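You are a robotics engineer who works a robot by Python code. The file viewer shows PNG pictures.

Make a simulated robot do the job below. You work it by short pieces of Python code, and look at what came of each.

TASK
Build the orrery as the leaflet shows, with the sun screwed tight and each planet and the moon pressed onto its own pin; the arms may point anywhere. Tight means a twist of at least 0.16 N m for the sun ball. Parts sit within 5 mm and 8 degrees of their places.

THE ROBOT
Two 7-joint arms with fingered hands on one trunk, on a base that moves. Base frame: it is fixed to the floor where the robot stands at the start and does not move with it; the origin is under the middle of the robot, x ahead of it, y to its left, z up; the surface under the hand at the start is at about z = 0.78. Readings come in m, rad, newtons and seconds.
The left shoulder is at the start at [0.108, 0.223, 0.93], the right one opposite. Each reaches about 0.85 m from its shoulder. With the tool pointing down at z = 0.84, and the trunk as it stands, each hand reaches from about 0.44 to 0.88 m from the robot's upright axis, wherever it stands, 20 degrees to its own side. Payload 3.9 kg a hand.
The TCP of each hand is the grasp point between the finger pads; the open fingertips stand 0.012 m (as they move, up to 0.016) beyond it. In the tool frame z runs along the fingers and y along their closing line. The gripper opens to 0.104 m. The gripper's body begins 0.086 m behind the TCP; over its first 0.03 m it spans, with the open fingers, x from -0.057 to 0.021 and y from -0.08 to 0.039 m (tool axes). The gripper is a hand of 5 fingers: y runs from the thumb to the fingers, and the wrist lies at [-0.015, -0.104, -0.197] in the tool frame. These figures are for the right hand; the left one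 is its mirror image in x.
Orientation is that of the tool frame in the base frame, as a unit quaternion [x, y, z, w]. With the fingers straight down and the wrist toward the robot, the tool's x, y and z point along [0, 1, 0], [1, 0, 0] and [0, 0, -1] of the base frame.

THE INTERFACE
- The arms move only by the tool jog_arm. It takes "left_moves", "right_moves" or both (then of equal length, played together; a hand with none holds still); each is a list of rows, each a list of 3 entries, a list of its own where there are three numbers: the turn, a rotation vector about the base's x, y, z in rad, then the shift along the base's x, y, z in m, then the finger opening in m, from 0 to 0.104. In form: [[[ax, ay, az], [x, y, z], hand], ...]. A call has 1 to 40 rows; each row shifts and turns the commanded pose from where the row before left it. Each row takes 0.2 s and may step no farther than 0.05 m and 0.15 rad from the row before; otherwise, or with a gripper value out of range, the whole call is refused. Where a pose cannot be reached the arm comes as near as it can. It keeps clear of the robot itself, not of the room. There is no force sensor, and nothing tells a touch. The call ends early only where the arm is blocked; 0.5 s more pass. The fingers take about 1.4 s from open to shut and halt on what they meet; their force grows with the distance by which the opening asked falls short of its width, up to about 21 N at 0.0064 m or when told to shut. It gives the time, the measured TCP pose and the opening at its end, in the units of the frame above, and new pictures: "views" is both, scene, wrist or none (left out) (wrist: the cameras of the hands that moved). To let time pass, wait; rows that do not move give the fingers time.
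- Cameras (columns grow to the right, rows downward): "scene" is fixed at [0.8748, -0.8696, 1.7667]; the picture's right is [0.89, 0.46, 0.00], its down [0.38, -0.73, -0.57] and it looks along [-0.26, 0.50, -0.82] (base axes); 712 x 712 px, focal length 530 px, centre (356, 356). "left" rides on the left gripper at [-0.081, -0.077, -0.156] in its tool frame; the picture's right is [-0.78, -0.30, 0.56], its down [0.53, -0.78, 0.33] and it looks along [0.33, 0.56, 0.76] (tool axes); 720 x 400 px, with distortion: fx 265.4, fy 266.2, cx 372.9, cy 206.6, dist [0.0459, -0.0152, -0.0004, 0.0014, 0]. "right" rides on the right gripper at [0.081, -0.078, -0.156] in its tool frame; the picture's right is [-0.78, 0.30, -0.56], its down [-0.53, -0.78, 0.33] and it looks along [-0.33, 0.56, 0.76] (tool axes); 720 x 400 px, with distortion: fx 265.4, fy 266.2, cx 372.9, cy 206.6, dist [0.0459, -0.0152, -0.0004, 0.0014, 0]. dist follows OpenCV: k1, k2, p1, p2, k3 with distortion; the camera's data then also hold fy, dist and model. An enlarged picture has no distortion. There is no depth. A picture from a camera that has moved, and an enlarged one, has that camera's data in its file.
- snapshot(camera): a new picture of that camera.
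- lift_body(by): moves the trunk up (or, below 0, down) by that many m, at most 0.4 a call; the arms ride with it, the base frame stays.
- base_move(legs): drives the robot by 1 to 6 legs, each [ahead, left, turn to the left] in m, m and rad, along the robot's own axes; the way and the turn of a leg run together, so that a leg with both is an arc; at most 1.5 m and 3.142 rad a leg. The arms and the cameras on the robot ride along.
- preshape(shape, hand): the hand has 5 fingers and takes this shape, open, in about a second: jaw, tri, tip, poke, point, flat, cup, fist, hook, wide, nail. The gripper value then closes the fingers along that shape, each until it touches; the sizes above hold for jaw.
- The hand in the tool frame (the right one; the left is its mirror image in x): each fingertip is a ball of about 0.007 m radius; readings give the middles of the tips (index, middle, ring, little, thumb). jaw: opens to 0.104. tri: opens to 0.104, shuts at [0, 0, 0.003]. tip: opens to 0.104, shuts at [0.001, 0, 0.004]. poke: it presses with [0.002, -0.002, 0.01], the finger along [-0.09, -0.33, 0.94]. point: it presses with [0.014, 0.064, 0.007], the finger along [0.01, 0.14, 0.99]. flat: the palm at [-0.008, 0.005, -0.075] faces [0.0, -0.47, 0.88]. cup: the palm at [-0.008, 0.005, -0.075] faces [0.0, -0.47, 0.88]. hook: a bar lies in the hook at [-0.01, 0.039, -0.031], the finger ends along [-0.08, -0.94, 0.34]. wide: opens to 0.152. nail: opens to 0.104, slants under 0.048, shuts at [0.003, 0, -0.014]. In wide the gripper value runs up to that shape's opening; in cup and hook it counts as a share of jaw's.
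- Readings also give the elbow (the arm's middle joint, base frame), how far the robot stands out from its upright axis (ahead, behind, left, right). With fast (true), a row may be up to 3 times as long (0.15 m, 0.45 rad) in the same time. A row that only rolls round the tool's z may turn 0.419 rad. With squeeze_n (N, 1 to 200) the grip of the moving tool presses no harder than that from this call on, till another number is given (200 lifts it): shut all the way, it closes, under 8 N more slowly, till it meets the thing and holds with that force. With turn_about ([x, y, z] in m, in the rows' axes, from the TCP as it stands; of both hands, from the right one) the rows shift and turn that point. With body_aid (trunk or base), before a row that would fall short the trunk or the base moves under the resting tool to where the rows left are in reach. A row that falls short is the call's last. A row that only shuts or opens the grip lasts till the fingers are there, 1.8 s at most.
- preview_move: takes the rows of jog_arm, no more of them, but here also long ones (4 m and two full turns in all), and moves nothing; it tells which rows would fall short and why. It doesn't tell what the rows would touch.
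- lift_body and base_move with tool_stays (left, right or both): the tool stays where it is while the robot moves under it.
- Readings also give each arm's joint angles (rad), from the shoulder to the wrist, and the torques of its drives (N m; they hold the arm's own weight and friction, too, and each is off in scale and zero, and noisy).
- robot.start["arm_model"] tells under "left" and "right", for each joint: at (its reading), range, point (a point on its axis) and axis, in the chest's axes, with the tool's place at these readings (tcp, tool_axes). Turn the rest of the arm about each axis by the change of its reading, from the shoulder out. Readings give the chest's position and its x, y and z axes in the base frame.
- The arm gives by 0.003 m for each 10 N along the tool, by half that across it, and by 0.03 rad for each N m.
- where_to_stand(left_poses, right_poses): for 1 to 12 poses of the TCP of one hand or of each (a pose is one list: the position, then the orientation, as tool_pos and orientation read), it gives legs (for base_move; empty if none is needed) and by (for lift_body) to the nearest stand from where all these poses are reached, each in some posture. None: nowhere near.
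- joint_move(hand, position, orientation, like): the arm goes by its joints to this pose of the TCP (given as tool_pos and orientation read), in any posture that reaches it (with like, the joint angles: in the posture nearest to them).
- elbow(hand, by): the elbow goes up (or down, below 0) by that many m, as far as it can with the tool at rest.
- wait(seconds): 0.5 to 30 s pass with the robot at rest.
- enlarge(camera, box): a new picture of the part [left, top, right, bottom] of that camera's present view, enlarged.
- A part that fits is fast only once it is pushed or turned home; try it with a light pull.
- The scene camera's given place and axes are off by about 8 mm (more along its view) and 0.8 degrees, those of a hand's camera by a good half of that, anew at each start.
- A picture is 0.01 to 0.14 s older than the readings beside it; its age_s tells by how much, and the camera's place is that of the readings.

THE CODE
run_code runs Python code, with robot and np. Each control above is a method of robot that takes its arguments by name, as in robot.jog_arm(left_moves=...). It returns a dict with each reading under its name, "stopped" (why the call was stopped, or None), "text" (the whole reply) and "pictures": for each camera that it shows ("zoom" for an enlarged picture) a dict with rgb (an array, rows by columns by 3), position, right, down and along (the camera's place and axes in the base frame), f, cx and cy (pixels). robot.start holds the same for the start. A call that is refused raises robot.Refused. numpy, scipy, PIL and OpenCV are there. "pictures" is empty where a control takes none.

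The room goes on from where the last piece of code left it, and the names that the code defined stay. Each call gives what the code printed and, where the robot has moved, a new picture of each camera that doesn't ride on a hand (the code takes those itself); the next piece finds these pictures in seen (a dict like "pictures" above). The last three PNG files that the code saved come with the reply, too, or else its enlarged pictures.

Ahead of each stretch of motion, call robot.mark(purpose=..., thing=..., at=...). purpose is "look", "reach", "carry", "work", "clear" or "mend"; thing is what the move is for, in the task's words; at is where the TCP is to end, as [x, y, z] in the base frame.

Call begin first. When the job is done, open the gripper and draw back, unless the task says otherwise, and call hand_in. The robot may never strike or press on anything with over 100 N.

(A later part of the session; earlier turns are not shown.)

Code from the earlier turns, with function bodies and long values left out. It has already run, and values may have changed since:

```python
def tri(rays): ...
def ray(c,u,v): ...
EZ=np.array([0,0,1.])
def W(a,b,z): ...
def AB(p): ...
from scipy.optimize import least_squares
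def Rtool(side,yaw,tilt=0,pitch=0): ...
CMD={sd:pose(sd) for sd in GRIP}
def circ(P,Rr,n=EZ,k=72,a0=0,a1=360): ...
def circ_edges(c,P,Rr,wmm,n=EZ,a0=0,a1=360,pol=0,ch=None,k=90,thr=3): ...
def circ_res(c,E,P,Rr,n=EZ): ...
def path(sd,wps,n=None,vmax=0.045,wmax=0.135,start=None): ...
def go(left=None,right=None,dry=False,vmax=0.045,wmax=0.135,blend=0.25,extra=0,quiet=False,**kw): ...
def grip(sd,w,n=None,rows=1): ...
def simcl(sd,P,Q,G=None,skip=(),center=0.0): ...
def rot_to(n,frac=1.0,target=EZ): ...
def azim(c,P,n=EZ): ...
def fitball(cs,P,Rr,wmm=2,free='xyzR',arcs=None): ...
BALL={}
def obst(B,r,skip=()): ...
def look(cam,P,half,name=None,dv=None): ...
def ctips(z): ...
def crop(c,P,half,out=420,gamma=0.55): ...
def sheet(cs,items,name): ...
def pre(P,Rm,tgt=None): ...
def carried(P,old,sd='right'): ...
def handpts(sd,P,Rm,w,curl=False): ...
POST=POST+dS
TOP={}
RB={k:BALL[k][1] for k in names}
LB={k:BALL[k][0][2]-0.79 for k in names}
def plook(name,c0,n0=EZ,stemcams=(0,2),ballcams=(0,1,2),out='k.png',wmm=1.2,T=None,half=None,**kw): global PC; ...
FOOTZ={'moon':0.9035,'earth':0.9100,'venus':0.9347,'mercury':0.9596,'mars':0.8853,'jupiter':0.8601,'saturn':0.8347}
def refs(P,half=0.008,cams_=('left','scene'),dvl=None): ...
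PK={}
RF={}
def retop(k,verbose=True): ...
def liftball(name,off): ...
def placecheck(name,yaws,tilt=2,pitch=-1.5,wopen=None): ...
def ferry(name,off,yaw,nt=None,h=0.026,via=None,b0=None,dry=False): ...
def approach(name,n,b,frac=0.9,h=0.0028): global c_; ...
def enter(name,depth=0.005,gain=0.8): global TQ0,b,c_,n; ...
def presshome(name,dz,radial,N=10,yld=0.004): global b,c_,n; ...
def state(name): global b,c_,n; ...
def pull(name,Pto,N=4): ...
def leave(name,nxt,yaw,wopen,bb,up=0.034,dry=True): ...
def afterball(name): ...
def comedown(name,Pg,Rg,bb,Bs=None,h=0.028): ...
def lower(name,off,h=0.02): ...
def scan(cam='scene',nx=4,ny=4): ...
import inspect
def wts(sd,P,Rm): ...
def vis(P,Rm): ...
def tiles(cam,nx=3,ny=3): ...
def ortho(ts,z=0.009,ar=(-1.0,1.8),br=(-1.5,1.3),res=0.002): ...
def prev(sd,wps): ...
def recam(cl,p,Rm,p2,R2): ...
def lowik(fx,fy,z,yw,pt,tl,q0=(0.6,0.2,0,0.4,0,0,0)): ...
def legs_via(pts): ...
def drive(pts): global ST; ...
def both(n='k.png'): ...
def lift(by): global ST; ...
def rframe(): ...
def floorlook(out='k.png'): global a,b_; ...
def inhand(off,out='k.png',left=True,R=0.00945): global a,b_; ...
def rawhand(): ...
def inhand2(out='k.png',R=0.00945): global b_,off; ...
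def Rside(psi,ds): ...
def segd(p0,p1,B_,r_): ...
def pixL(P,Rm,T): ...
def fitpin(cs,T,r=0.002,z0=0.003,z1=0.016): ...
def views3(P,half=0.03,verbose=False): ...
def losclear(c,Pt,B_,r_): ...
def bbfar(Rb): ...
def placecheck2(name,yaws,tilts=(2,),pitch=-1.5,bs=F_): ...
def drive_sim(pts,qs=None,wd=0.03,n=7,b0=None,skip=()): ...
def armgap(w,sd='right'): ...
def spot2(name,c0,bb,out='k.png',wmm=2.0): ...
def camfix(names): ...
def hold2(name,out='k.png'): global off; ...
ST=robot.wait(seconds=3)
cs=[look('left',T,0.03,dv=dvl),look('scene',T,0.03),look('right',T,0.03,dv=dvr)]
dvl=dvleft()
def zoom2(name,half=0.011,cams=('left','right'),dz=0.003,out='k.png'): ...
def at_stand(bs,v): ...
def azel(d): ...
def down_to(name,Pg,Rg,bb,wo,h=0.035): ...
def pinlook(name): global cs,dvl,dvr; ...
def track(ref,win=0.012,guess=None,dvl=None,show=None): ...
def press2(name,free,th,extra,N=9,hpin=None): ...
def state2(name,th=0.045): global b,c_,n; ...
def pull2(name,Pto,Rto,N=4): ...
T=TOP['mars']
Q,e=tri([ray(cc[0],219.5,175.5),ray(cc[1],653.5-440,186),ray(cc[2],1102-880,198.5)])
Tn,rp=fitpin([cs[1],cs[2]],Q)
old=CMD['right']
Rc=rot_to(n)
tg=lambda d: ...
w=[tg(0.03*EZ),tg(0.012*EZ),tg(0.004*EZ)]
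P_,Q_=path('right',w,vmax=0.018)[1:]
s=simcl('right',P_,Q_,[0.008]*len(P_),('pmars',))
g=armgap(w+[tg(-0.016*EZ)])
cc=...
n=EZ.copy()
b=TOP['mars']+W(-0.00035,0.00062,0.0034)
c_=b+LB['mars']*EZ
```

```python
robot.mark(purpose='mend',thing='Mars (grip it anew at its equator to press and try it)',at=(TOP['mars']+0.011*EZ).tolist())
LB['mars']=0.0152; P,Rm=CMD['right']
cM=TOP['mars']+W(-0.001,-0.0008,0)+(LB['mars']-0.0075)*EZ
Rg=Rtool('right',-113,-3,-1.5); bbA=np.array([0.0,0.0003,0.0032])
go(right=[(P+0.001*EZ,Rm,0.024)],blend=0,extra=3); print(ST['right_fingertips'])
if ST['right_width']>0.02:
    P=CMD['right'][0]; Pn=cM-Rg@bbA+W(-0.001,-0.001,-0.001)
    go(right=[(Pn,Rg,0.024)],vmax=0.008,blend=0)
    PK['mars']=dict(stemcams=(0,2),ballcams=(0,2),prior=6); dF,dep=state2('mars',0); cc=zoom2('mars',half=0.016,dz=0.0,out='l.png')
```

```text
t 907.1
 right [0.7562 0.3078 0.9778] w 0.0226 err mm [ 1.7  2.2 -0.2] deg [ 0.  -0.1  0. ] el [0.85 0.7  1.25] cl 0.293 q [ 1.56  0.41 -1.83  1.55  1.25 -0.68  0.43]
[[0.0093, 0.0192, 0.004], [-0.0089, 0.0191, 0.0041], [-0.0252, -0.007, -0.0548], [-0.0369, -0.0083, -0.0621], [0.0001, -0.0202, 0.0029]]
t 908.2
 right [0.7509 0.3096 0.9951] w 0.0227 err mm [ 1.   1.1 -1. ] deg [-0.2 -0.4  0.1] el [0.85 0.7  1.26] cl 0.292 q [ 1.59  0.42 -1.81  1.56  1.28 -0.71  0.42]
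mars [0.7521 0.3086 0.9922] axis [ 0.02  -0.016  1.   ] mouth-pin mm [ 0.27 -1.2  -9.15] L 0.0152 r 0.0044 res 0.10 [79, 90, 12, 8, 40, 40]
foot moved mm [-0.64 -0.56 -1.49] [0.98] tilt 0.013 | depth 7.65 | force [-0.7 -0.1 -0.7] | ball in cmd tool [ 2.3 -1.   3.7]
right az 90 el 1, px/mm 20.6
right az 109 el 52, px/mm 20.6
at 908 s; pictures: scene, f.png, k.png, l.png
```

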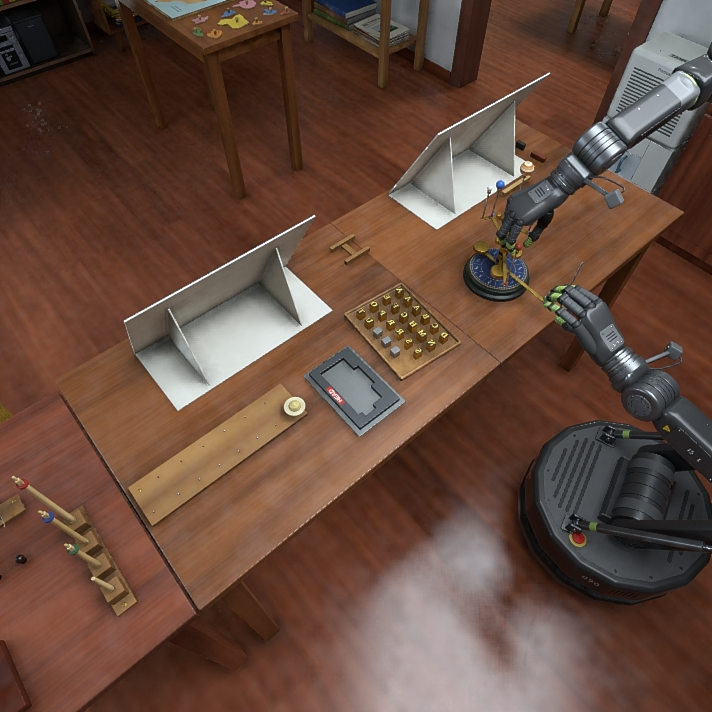

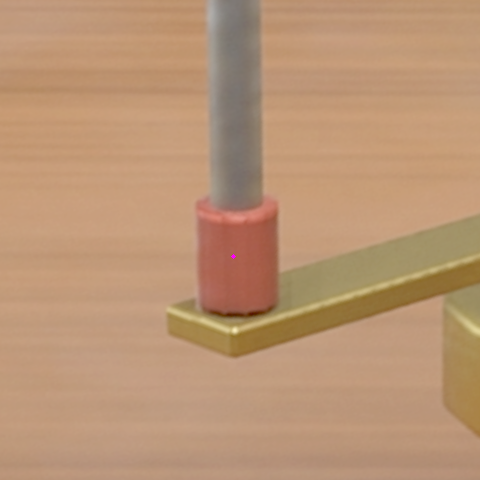

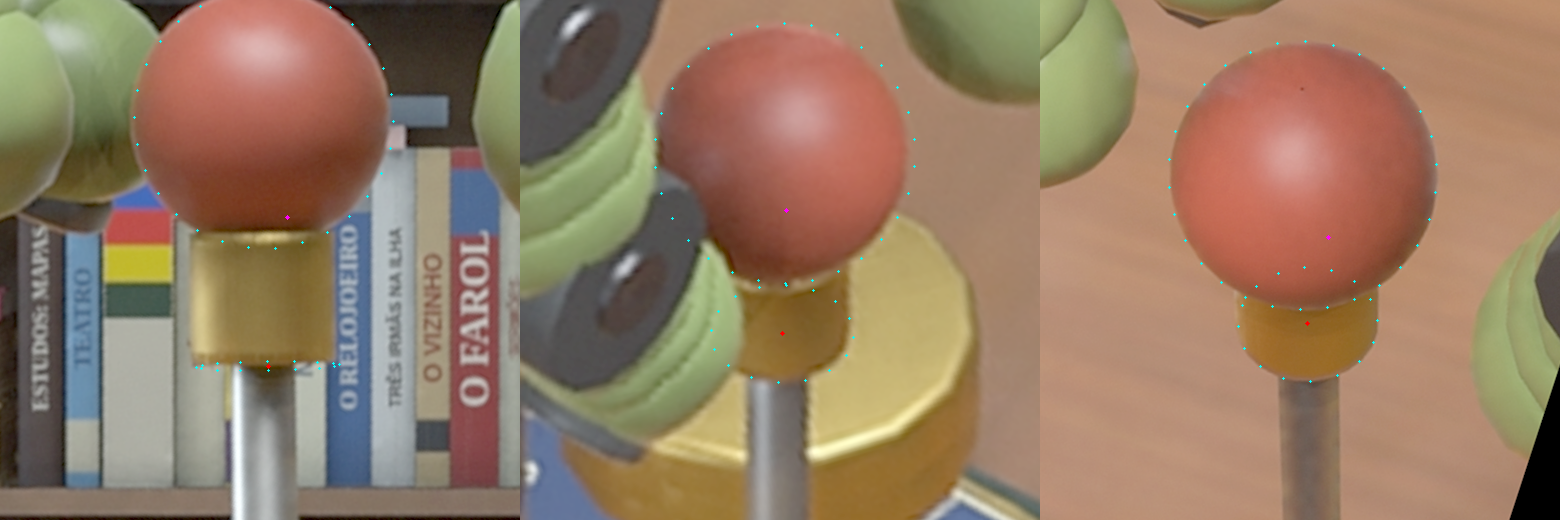

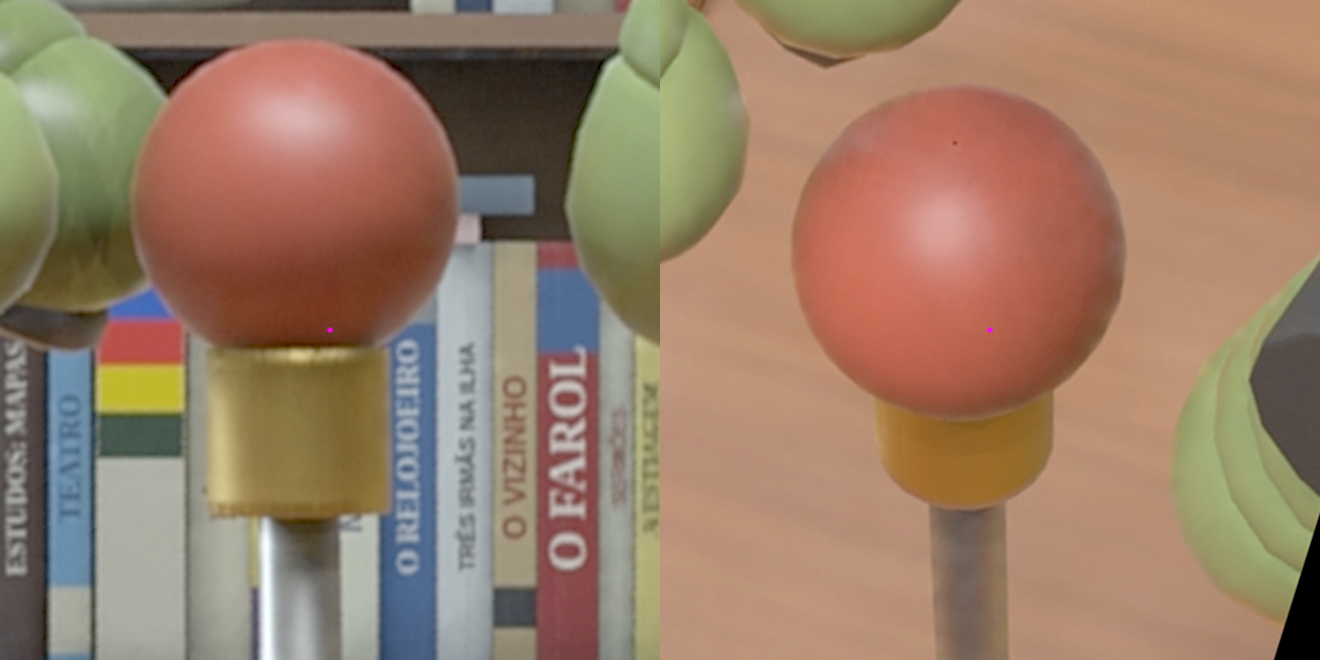

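```python
z=look('right',c_,0.03); pr,_,e=fitball([z],c_,RB['mars'],wmm=2.0,free='xyz',arcs=[(0,360)]); o_=z['tool'][1].T@(pr-z['tool'][0]); print(o_*1000,e)
sh=(o_-[-0.0003,0.0003,0.0035]); sh[2]=np.clip(sh[2],-0.0005,0.0005)
robot.mark(purpose='work',thing='Mars',at=(CMD['right'][0]-0.005*EZ).tolist())
go(right=[(CMD['right'][0]+Rg@(0.9*sh),Rg,0.02)],blend=0); grip('right',0.0,6)
PE=CMD['right'][0].copy(); RE=CMD['right'][1].copy(); TQ0=np.array(ST['right_joint torques'])
PK['mars']=dict(stemcams=(0,2),ballcams=(2,),prior=8); dF,dep=state2('mars',0.013)
```

```text
[2.1398 1.5556 5.1499] 0.028701017933471448
t 908.9
 right [0.7525 0.3072 0.9954] w 0.0207 err mm [ 1.1  0.5 -0.1] deg [-0.2 -0.4  0.1] el [0.85 0.7  1.26] cl 0.293 q [ 1.58  0.41 -1.81  1.56  1.27 -0.71  0.43]
t 910.0
 right [0.7528 0.3075 0.9952] w 0.0059 err mm [ 1.4  0.8 -0.3] deg [-0.2 -0.4  0.1] el [0.85 0.7  1.26] cl 0.293 q [ 1.58  0.42 -1.81  1.56  1.27 -0.71  0.43]
mars [0.7507 0.308  0.9934] axis [ 0.021 -0.008  1.   ] mouth-pin mm [-1.18 -2.   -8.01] L 0.0152 r 0.0044 res 0.08 [39, 12, 5, 40, 27]
foot moved mm [-1.91 -1.67 -0.78] [0.98] tilt 0.007 | depth 7.23 | force [0. 0. 0.] | ball in cmd tool [-1.1 -1.   2.2]
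at 910 s; pictures: scene, f.png, k.png
```

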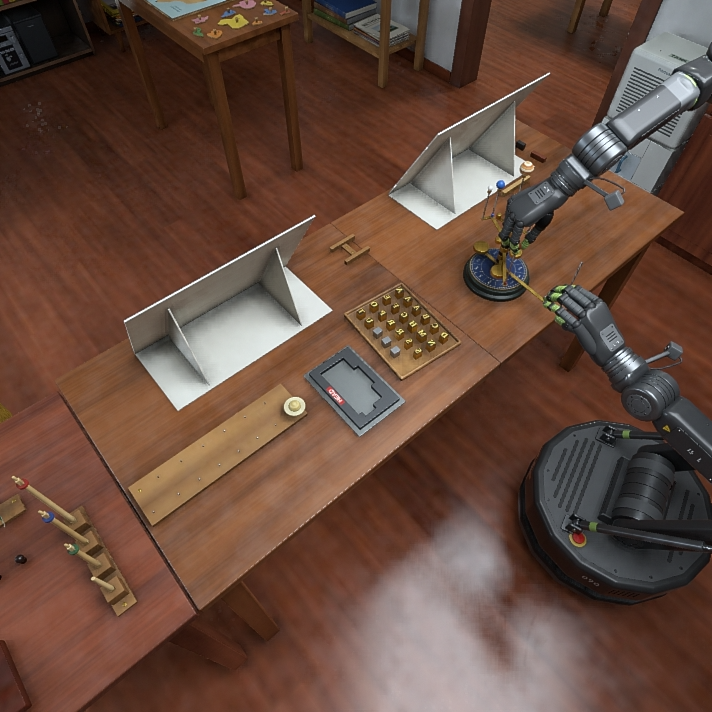

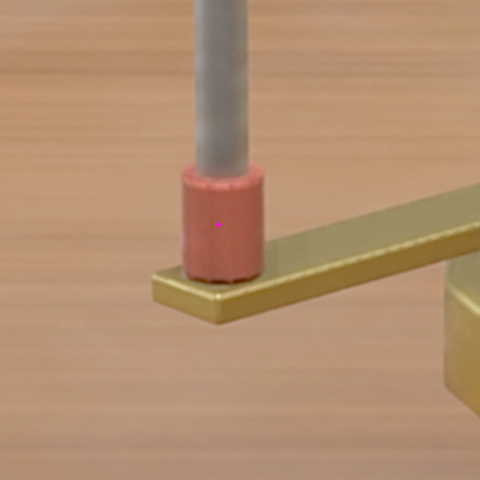

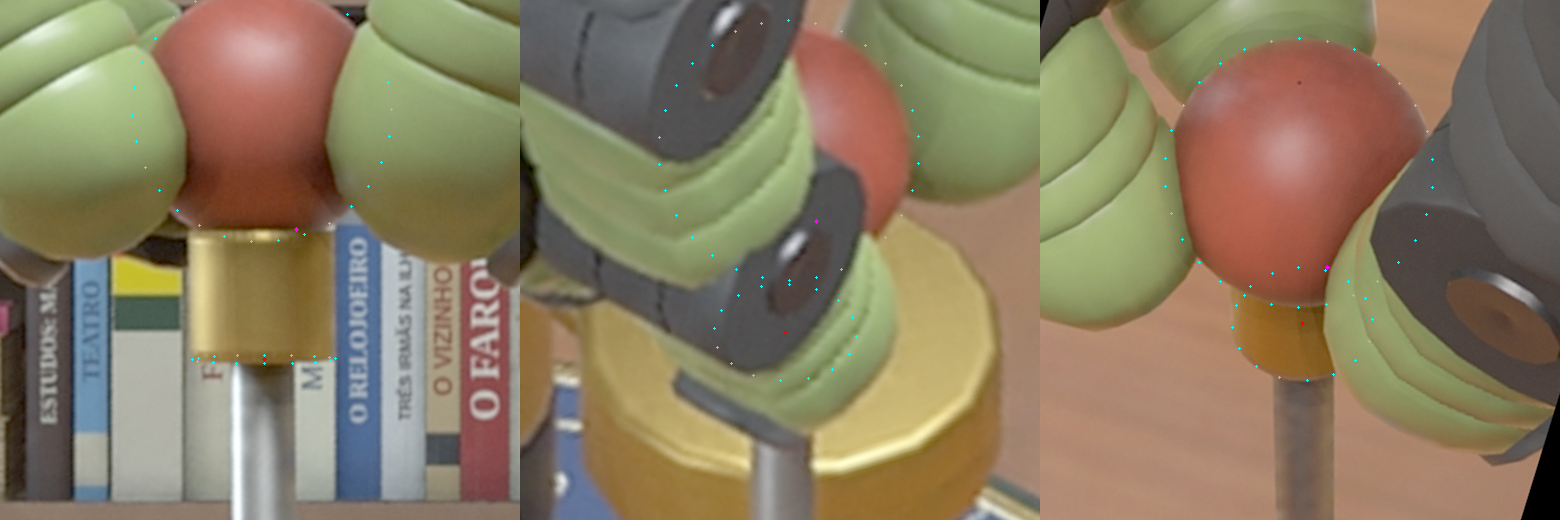

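```python
PK['mars']=dict(stemcams=(0,2),ballcams=(0,2),prior=6)
press2('mars',0.0003,0.042,0.003,N=9); dF,dep=state2('mars')
```

```text
t 911.3
 right [0.7549 0.3051 0.9905] w 0.0073 err mm [0.2 2.2 3. ] deg [-0.2  0.2  0. ] el [0.85 0.69 1.26] cl 0.300 q [ 1.58  0.39 -1.83  1.57  1.2  -0.74  0.48]
mars [0.7527 0.3046 0.9889] axis [ 0.032 -0.035  0.999] mouth-pin mm [  0.64  -4.97 -12.5 ] L 0.0152 r 0.0044 res 0.08 [38, 34, 12, 5, 40, 26]
foot moved mm [-2.07 -1.81 -4.94] [0.95] tilt 0.044 | depth 7.46 | force [ 0.8 -0.4 -3.6] | ball in cmd tool [-2.6 -0.7 -1.2]
at 911 s; pictures: scene, f.png, k.png
```

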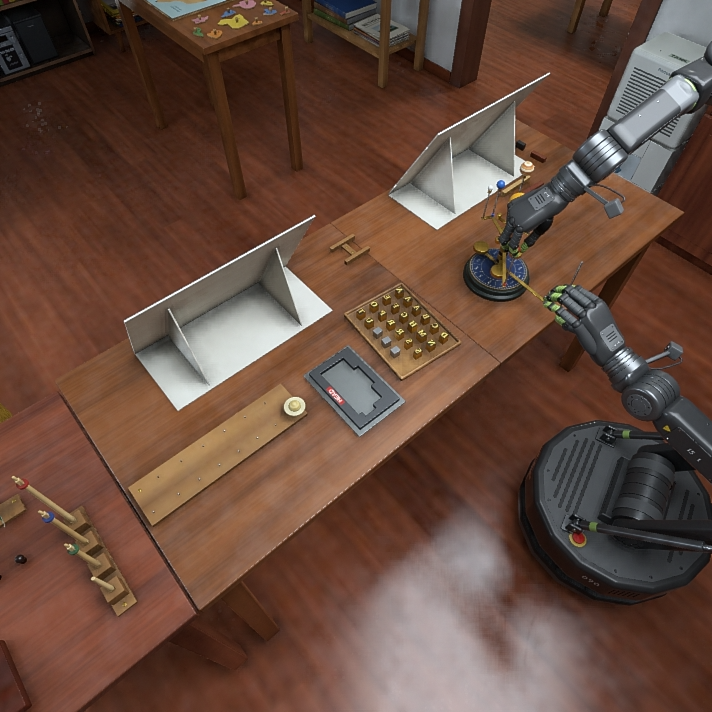

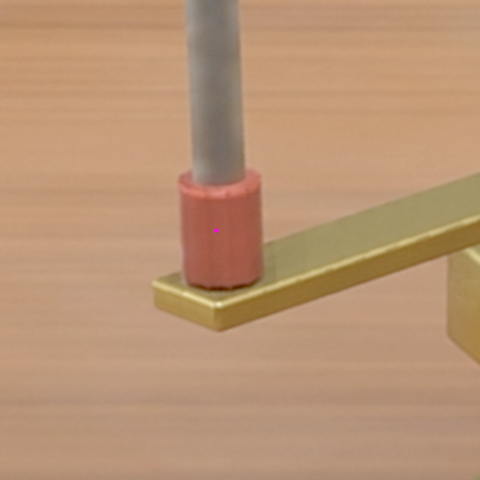

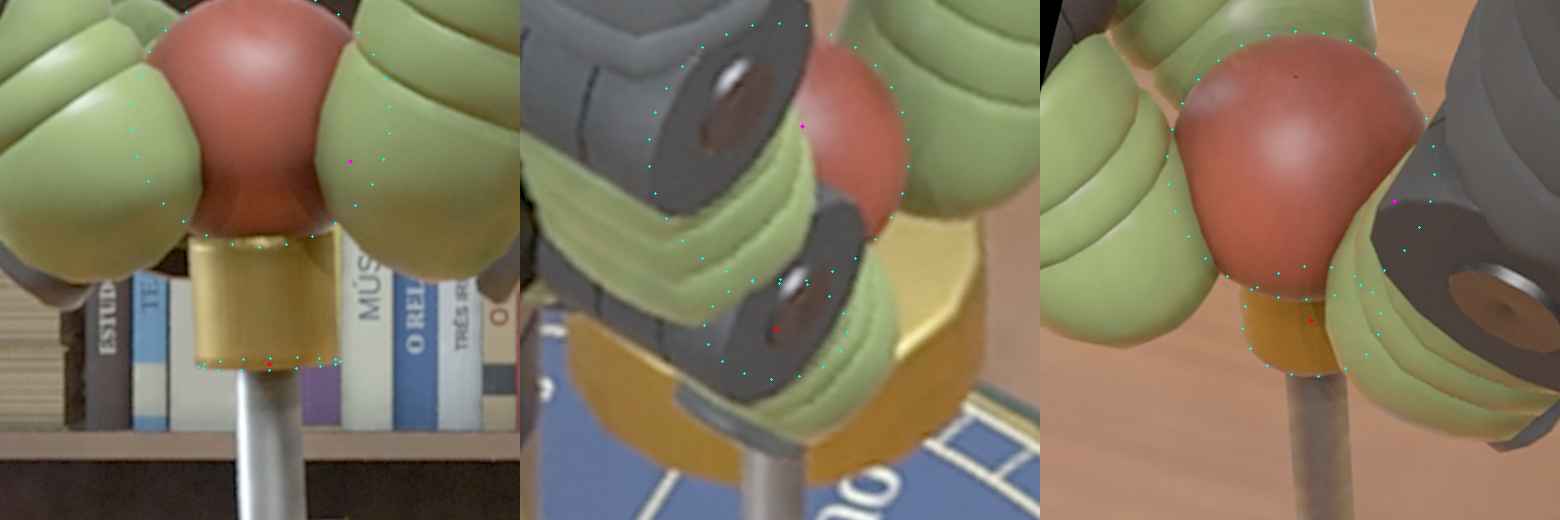

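```python
uM=(TOP['mars']-POST)*[1,1,0]; uM/=np.linalg.norm(uM)
dF,dep=pull2('mars',PE+0.0026*EZ-0.002*uM,RE)
```

```text
t 912.4
 right [0.752  0.3107 0.9968] w 0.0068 err mm [ 1.9  2.5 -1.3] deg [-0.1  0.2  0.1] el [0.85 0.7  1.26] cl 0.293 q [ 1.58  0.42 -1.81  1.57  1.26 -0.72  0.43]
mars [0.749  0.31   0.9962] axis [0.015 0.015 1.   ] mouth-pin mm [-2.81 -0.29 -5.15] L 0.0152 r 0.0044 res 0.14 [44, 35, 12, 5, 40, 28]
foot moved mm [-2.32 -2.03  2.13] [0.97] tilt -0.019 | depth 7.26 | force [1.7 0.4 1.6] | ball in cmd tool [-1.7 -1.3  2. ]
at 912 s; pictures: scene, f.png, k.png
```

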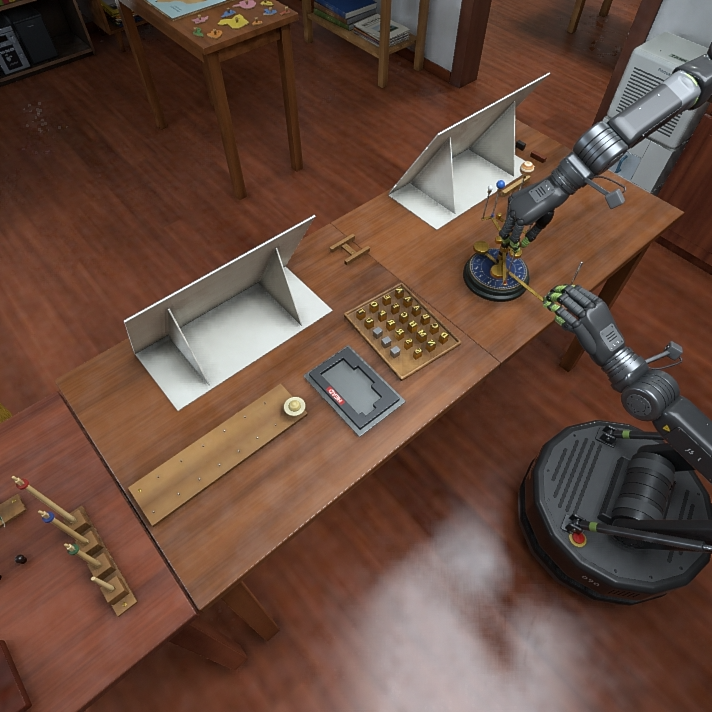

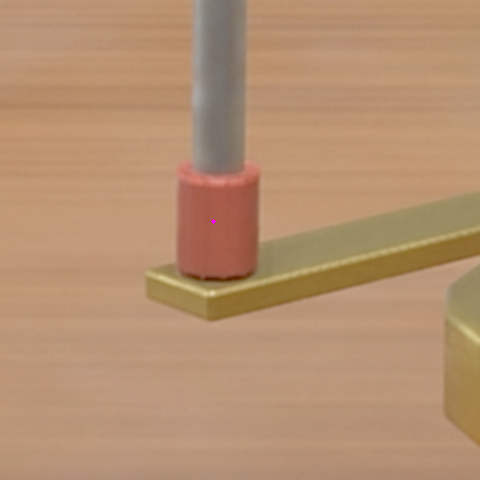

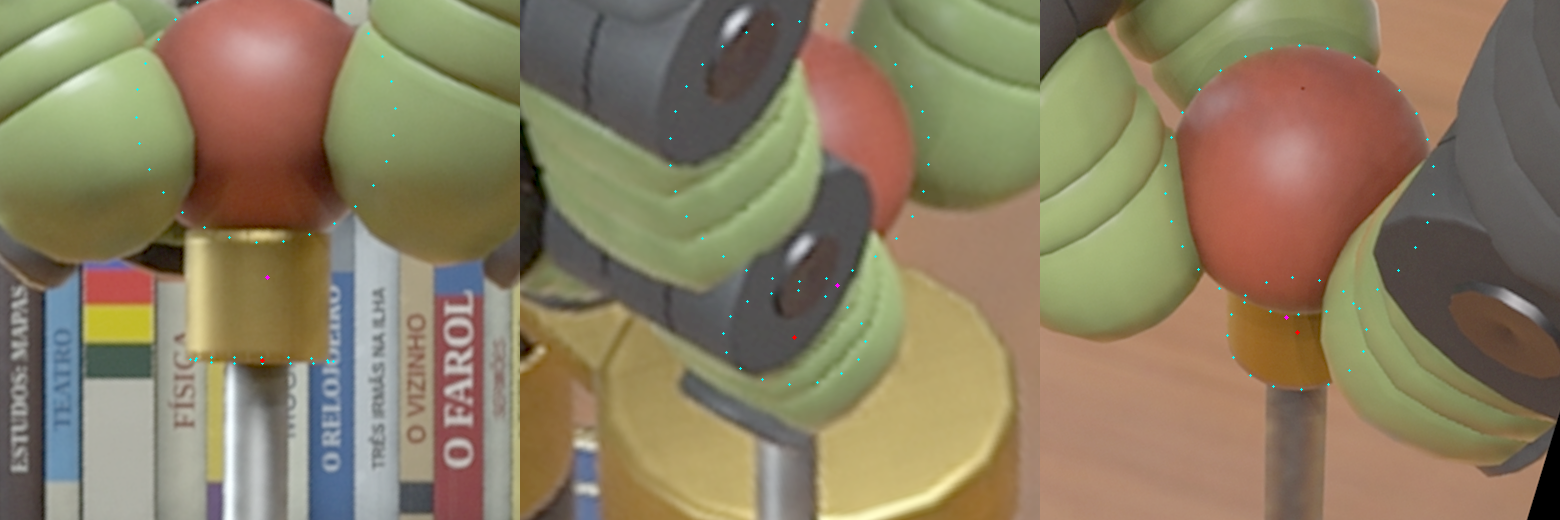

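```python
BALL['marsF']=(TOP['mars']+W(-0.0012,-0.003,0.0062),0.008)
KS=(1.24,-0.15,-163); SS=(1.285,0.65,-150)
P,Rm=CMD['right']; robot.mark(purpose='clear',thing='Mars',at=(P+0.05*EZ).tolist())
go(right=[(P-0.003*EZ+0.002*uM,Rm,0.024)],blend=0,extra=3); print(ST['right_fingertips'])
bbS=np.array([0.0,0.0002,0.0032]); Rg=Rtool('right',-130,0.5,-1.2); Pg=BALL['saturn'][0]-Rg@bbS
Pup=Pg.copy(); Pup[2]=1.075; Pp,Rp=pre(Pup,Rg,KS); P=CMD['right'][0]; print(AB(Pp))
w=[(P+0.025*EZ,Rm,0.026),(P+0.055*EZ+0.2*(Pp-P)*[1,1,0],Rm,0.04),(Pp,Rp,0.056)]
P_,Q_=path('right',w,vmax=0.03)[1:]; s=simcl('right',P_,Q_,[0.045]*len(P_),('pmars','marsF')); print(s); t=prev('right',w).split('\n')[0]; print(t,armgap(w))
if ST['right_width']>0.02 and t.startswith('every') and float(s.split()[5])>0.02:
    go(right=w,vmax=0.03,blend=0)
    PK['mars']=dict(stemcams=(0,1),ballcams=(0,1)); dF,dep=state2('mars',0.01)
    drive_sim([KS],wd=0.056)
```

```text
t 913.7
 right [0.7529 0.3069 0.9958] w 0.0227 err mm [1.5 0.2 0.7] deg [-0.1  0.2  0.1] el [0.85 0.7  1.26] cl 0.295 q [ 1.58  0.42 -1.81  1.57  1.25 -0.72  0.44]
[[0.0096, 0.0189, 0.0036], [-0.0092, 0.019, 0.0042], [-0.025, -0.008, -0.0575], [-0.0367, -0.0081, -0.0638], [-0.0002, -0.0194, 0.0031]]
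[0.6597 0.3998 1.075 ]
ok True armcl 0.321 hand 0.032 BsunF@4 margin 0.77 end q [ 1.7   0.6  -1.75  1.45  1.48 -0.84  0.35] sw 8
every row is in reach 0.12467485773594926
t 915.6
 right [0.6616 0.4028 1.0755] w 0.0542 err mm [1.9 3.  0.5] deg [-0.3 -0.1  0. ] el [0.86 0.76 1.29] cl 0.227 q [ 1.69  0.61 -1.73  1.47  1.47 -0.85  0.37]
mars [0.7494 0.3084 0.9942] axis [ 0.012 -0.012  1.   ] mouth-pin mm [-2.38 -1.49 -7.21] L 0.0152 r 0.0044 res 0.07 [89, 90, 12, 12, 40, 40]
foot moved mm [-2.31 -2.01  0.28] [0.98] tilt -0.002 | depth 7.49 | force [0.1 0.2 0.1] | ball in cmd tool [126.7  10.7  82.2]
   ('left', 'hand') (0.134, 'psaturn', [0.9, 0.23, 0.99])
   ('left', 'arm') (0.168, 'psaturn', [0.9, 0.23, 0.99])
   ('left', 'maxa') (1.484,)
   ('right', 'hand') (0.029, 'BsunF', [0.66, 0.37, 1.08])
   ('right', 'arm') (0.088, 'BsunF', [0.66, 0.37, 1.08])
   ('right', 'maxa') (1.234,)
at 916 s; pictures: scene, f.png, k.png
```

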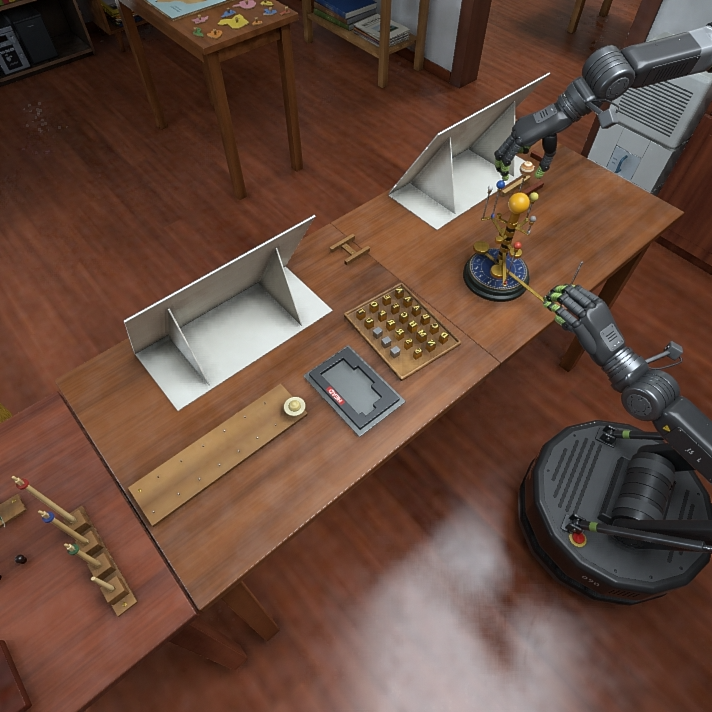

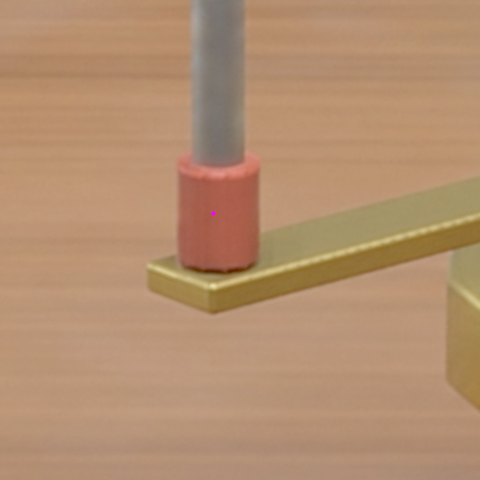

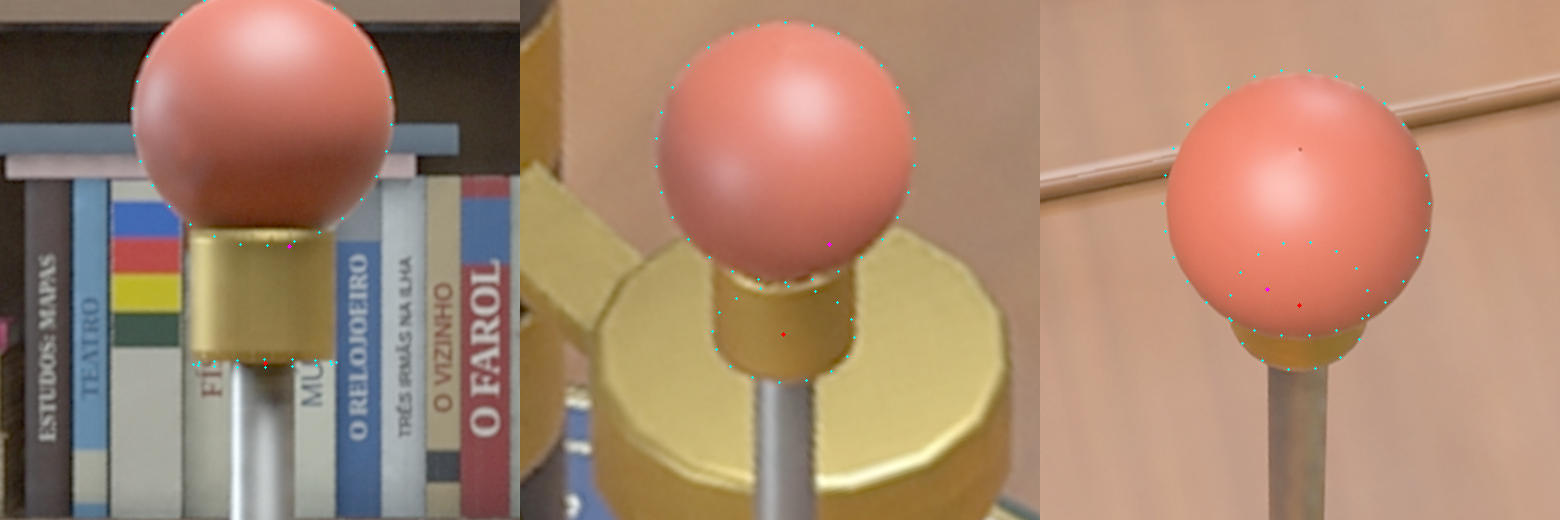

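```python
BALL['marsF']=(c_.copy(),0.008)
robot.mark(purpose='reach',thing='Saturn',at=Pg.tolist())
drive([KS]); print([(sd,AB(CMD[sd][0]).round(3)) for sd in CMD])
Pa=Pg+0.035*EZ; w=[(Pa+0.06*EZ,Rg,0.056),(Pa,Rg,0.056)]
P_,Q_=path('right',w)[1:]; s=simcl('right',P_,Q_,[0.056]*len(P_),('saturn','ring')); print(s); t=prev('right',w+[(Pg,Rg,0.056)]).split('\n')[0]; g=armgap(w); print(t,g)
if t.startswith('every') and float(s.split()[5])>0.015 and g>0.03:
    go(right=w,blend=0); SB=BALL['saturn'][0]
    z=look('right',SB,0.04); a=look('left',SB,0.045); print(azel(z['position']-SB),azel(a['position']-SB))
    sheet([crop(a,SB,0.036,700),crop(z,SB,0.036,700)],[circ(SB,0.022,EZ,36),SB,*ctips(z)[[0,1,4]]],'k.png')
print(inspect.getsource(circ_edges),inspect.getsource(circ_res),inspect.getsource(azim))
```

```text
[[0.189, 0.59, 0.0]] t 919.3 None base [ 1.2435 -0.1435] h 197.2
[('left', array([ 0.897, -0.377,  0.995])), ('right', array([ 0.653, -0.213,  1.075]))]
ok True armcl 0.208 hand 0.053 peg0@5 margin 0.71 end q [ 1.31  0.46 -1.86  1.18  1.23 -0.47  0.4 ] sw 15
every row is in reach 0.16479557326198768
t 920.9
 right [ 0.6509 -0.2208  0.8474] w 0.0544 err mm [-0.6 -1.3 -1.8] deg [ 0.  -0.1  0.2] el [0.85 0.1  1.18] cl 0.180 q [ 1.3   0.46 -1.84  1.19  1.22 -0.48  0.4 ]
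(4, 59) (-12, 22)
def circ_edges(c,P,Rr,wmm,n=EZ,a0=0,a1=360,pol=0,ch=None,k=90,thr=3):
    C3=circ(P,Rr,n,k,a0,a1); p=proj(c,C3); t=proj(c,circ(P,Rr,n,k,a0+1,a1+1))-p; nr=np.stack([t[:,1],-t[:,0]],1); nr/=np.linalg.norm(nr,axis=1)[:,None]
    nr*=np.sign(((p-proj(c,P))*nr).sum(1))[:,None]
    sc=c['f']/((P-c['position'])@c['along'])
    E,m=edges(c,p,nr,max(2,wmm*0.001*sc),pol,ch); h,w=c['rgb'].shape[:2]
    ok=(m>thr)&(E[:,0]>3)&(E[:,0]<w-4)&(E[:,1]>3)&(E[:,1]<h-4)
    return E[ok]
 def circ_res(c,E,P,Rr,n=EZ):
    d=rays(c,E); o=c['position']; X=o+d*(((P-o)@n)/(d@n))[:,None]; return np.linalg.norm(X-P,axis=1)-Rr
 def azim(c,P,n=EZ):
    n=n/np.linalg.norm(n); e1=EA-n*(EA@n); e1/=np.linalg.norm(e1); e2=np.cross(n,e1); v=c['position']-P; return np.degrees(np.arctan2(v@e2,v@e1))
at 921 s; pictures: scene, k.png
```

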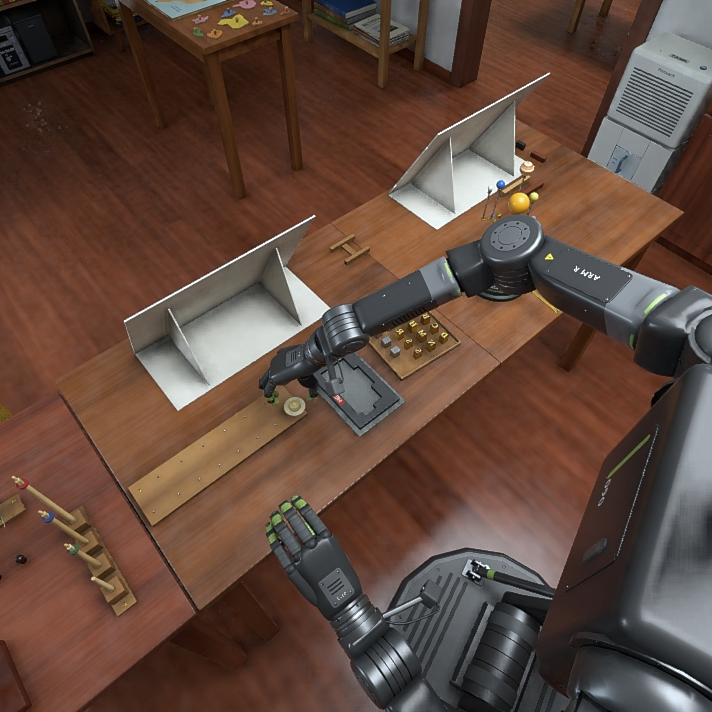

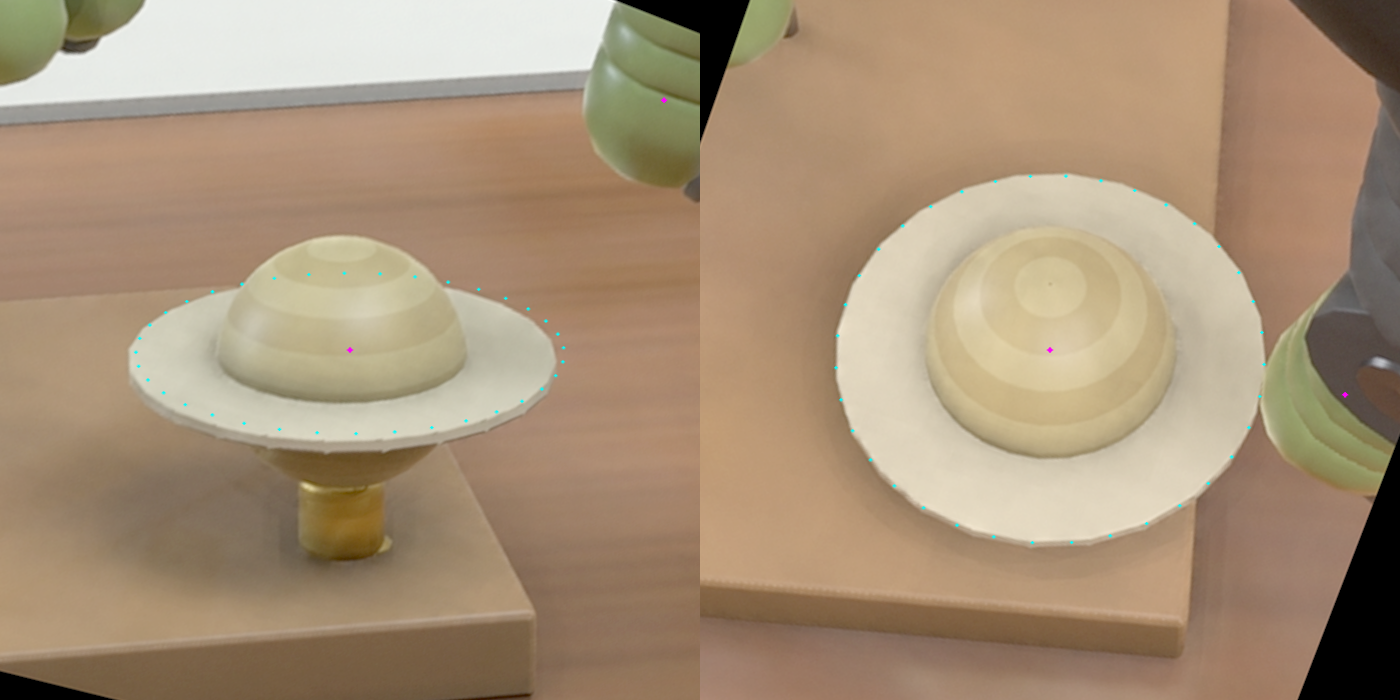

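```python
RB['saturn']=0.013; LB['saturn']=0.0204; RR=0.022
def fitring(c,P,free='xyz',wmm=1.5,n=EZ,Rr=RR):
    x=np.array([*P,Rr]); idx=['xyzR'.index(k) for k in free]; x0=x.copy()
    for w_ in (wmm,wmm*0.6,0.6,0.4):
        E=circ_edges(c,x[:3],x[3],w_,n,k=120)
        def f(v):
            y=x.copy(); y[idx]=v; return np.concatenate([circ_res(c,E,y[:3],y[3],n)*1000,(y-x0)*20])
        s=least_squares(f,x[idx],loss='cauchy',f_scale=max(0.08,w_*0.15),x_scale=0.001); x[idx]=s.x
    return x[:3],x[3],float(np.median(np.abs(s.fun)))
SB=W(0.6514,-0.2198,0.8105); pr,Rr,e=fitring(z,SB,'xyR'); print(AB(pr),Rr,e); RR=0.0221
d=pr-(z['tool'][0]+z['tool'][1]@bbS); Pn=CMD['right'][0]+d*[0.9,0.9,1]+0.5*(z['tool'][0][2]-CMD['right'][0][2])*EZ; print(AB(d))
go(right=[(Pn+0.01*EZ,Rg,0.055),(Pn,Rg,0.051)],vmax=0.013,blend=0)
def ringlook(c0,out='k.png',free='xy'):
    global a,z
    z=look('right',c0,0.045); a=look('left',c0,0.05); T_,R_=z['tool']
    pr,_,e=fitring(z,c0,free,2.0,Rr=RR); p3,_,e3=fitring(z,pr,'xyz',0.8,Rr=RR); tt=np.array(ST['right_fingertips'])[[0,1,4]]
    print('ring',AB(pr),'%.2f'%e,'in tool',(R_.T@(pr-T_)*1000).round(1),'by size',(R_.T@(p3-T_)*1000).round(1),'tips',(tt*1000).round(1).tolist(),'tips dz',((ctips(z)[[0,1,4],2]-pr[2])*1000).round(1),'w',ST['right_width'])
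    sheet([crop(a,pr,0.042,760),crop(z,pr,0.042,760)],[circ(pr,RR,EZ,36),pr,*ctips(z)[[0,1,4]]],out); return pr,p3
pr,p3=ringlook(SB)
```

```text
[ 0.6509 -0.2198  0.8105] 0.02206935759741225 0.056153347062286654
[ 0.0008  0.0005 -0.0342]
t 922.2
 right [ 0.6527 -0.2225  0.8125] w 0.0515 err mm [ 0.4 -3.4 -1.9] deg [-0.1  0.1  0.1] el [0.86 0.09 1.15] cl 0.197 q [ 1.24  0.43 -1.84  1.11  1.21 -0.43  0.37]
ring [ 0.6506 -0.2198  0.8105] 0.10 in tool [-1.8  0.3  4.4] by size [-1.4  0.   3.7] tips [[9.1, 32.9, 3.5], [-9.2, 33.0, 3.4], [-0.3, -33.0, 2.3]] tips dz [1.8 1.7 1.3] w 0.0515
at 922 s; pictures: scene, k.png
```

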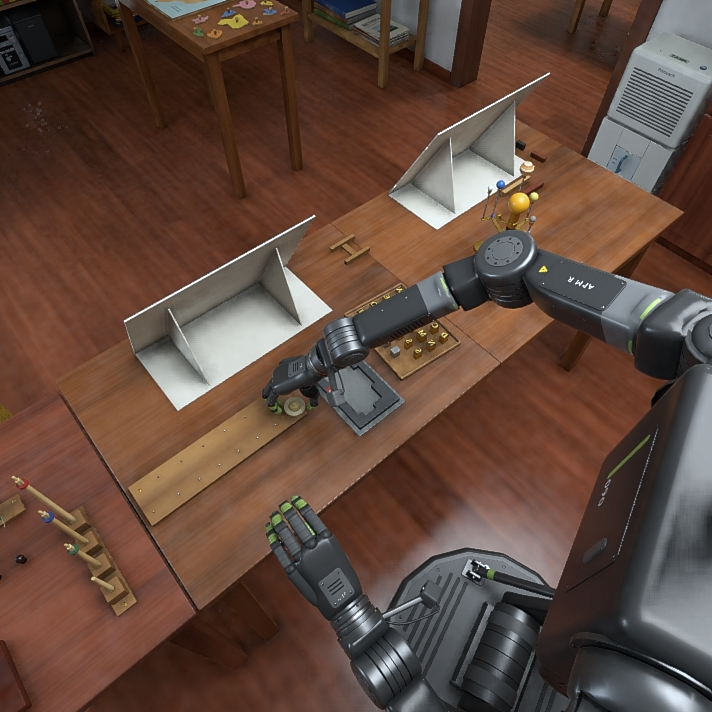

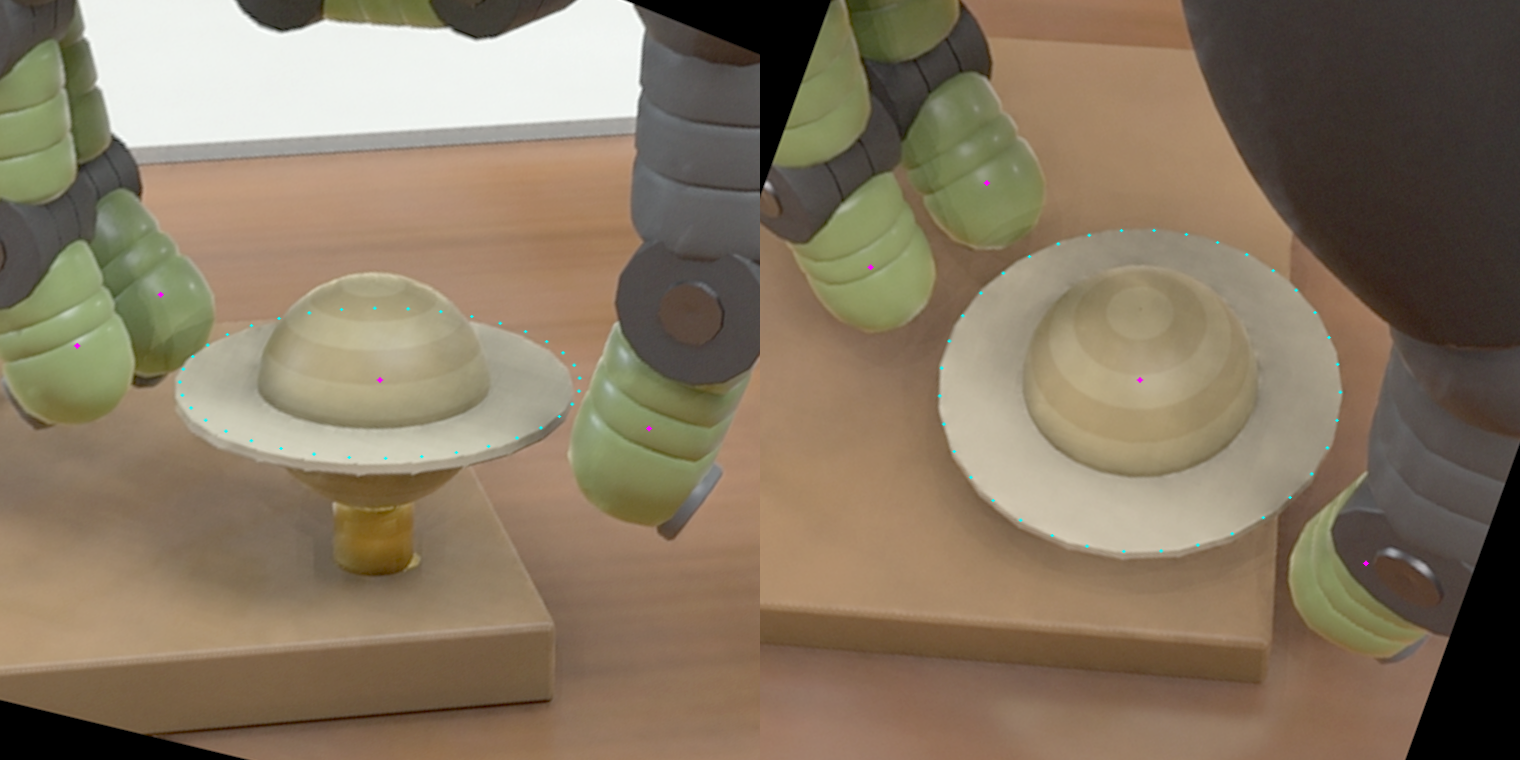

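```python
import inspect
r_=ringlook(SB)
```

```text
ring [ 0.6506 -0.2198  0.8105] 0.10 in tool [-1.7  0.3  4.4] by size [-1.4  0.   3.7] tips [[9.1, 32.9, 3.5], [-9.2, 33.0, 3.4], [-0.3, -33.0, 2.3]] tips dz [1.8 1.7 1.3] w 0.0515
at 922 s; pictures: k.png
```

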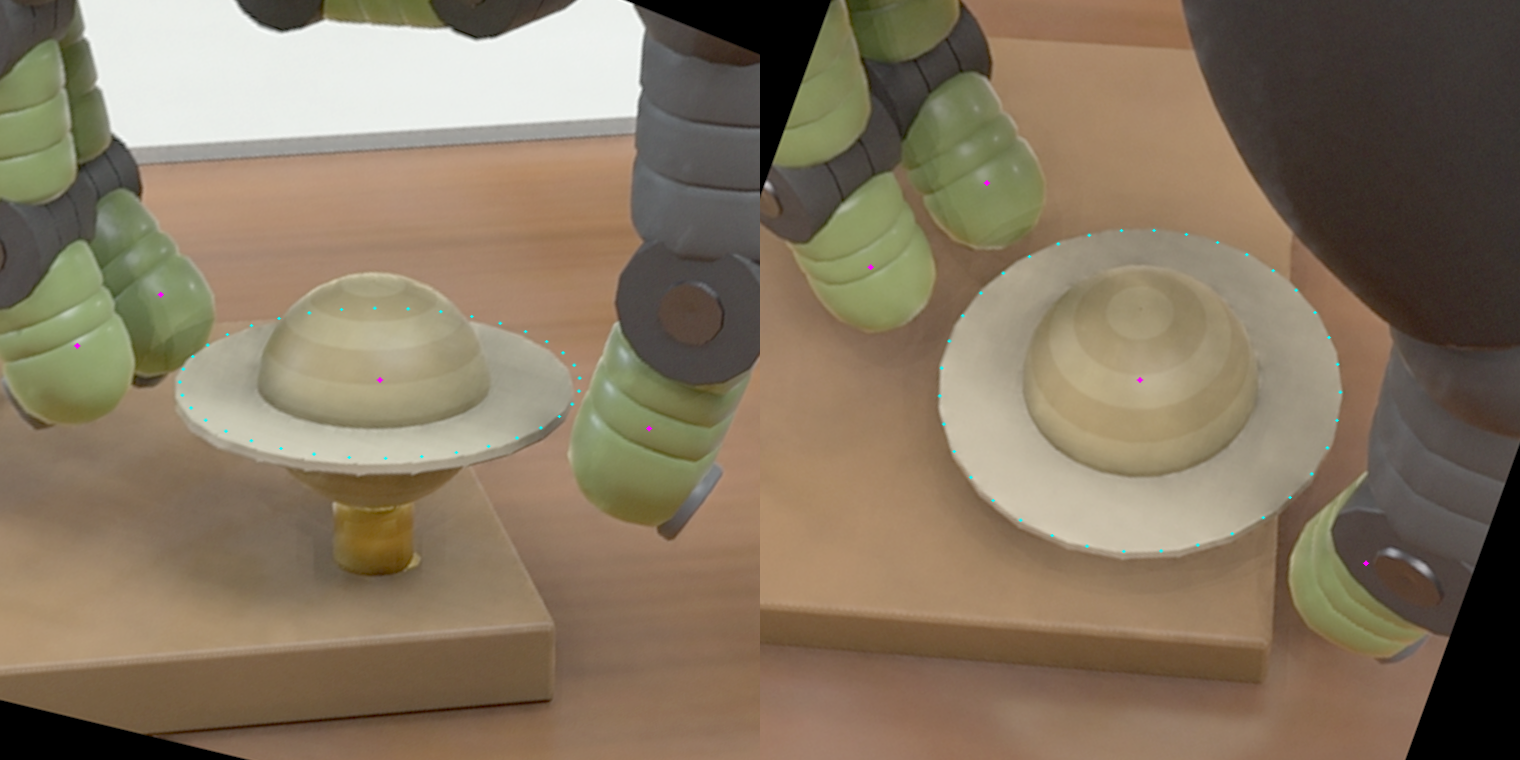

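```python
P,Rm=CMD['right']
Pn=P+Rm@np.array([-0.0014,-0.0003,0.0011])
robot.mark(purpose='reach',thing='Saturn',at=Pn.tolist())
go(right=[(Pn,Rm,0.051)],vmax=0.003,blend=0)
pr,p3=ringlook(pr)
```

```text
t 922.8
 right [ 0.6528 -0.2214  0.813 ] w 0.0515 err mm [ 1.4 -3.4 -0.3] deg [-0.1 -0.2  0.2] el [0.86 0.09 1.16] cl 0.197 q [ 1.24  0.42 -1.86  1.1   1.23 -0.41  0.36]
ring [ 0.6508 -0.2198  0.8105] 0.05 in tool [ 0.1 -0.   2.1] by size [0.1 0.  2.2] tips [[9.1, 32.9, 3.5], [-9.2, 33.0, 3.4], [-0.3, -33.0, 2.3]] tips dz [-0.6 -0.7 -0.9] w 0.0515
at 923 s; pictures: scene, k.png
```

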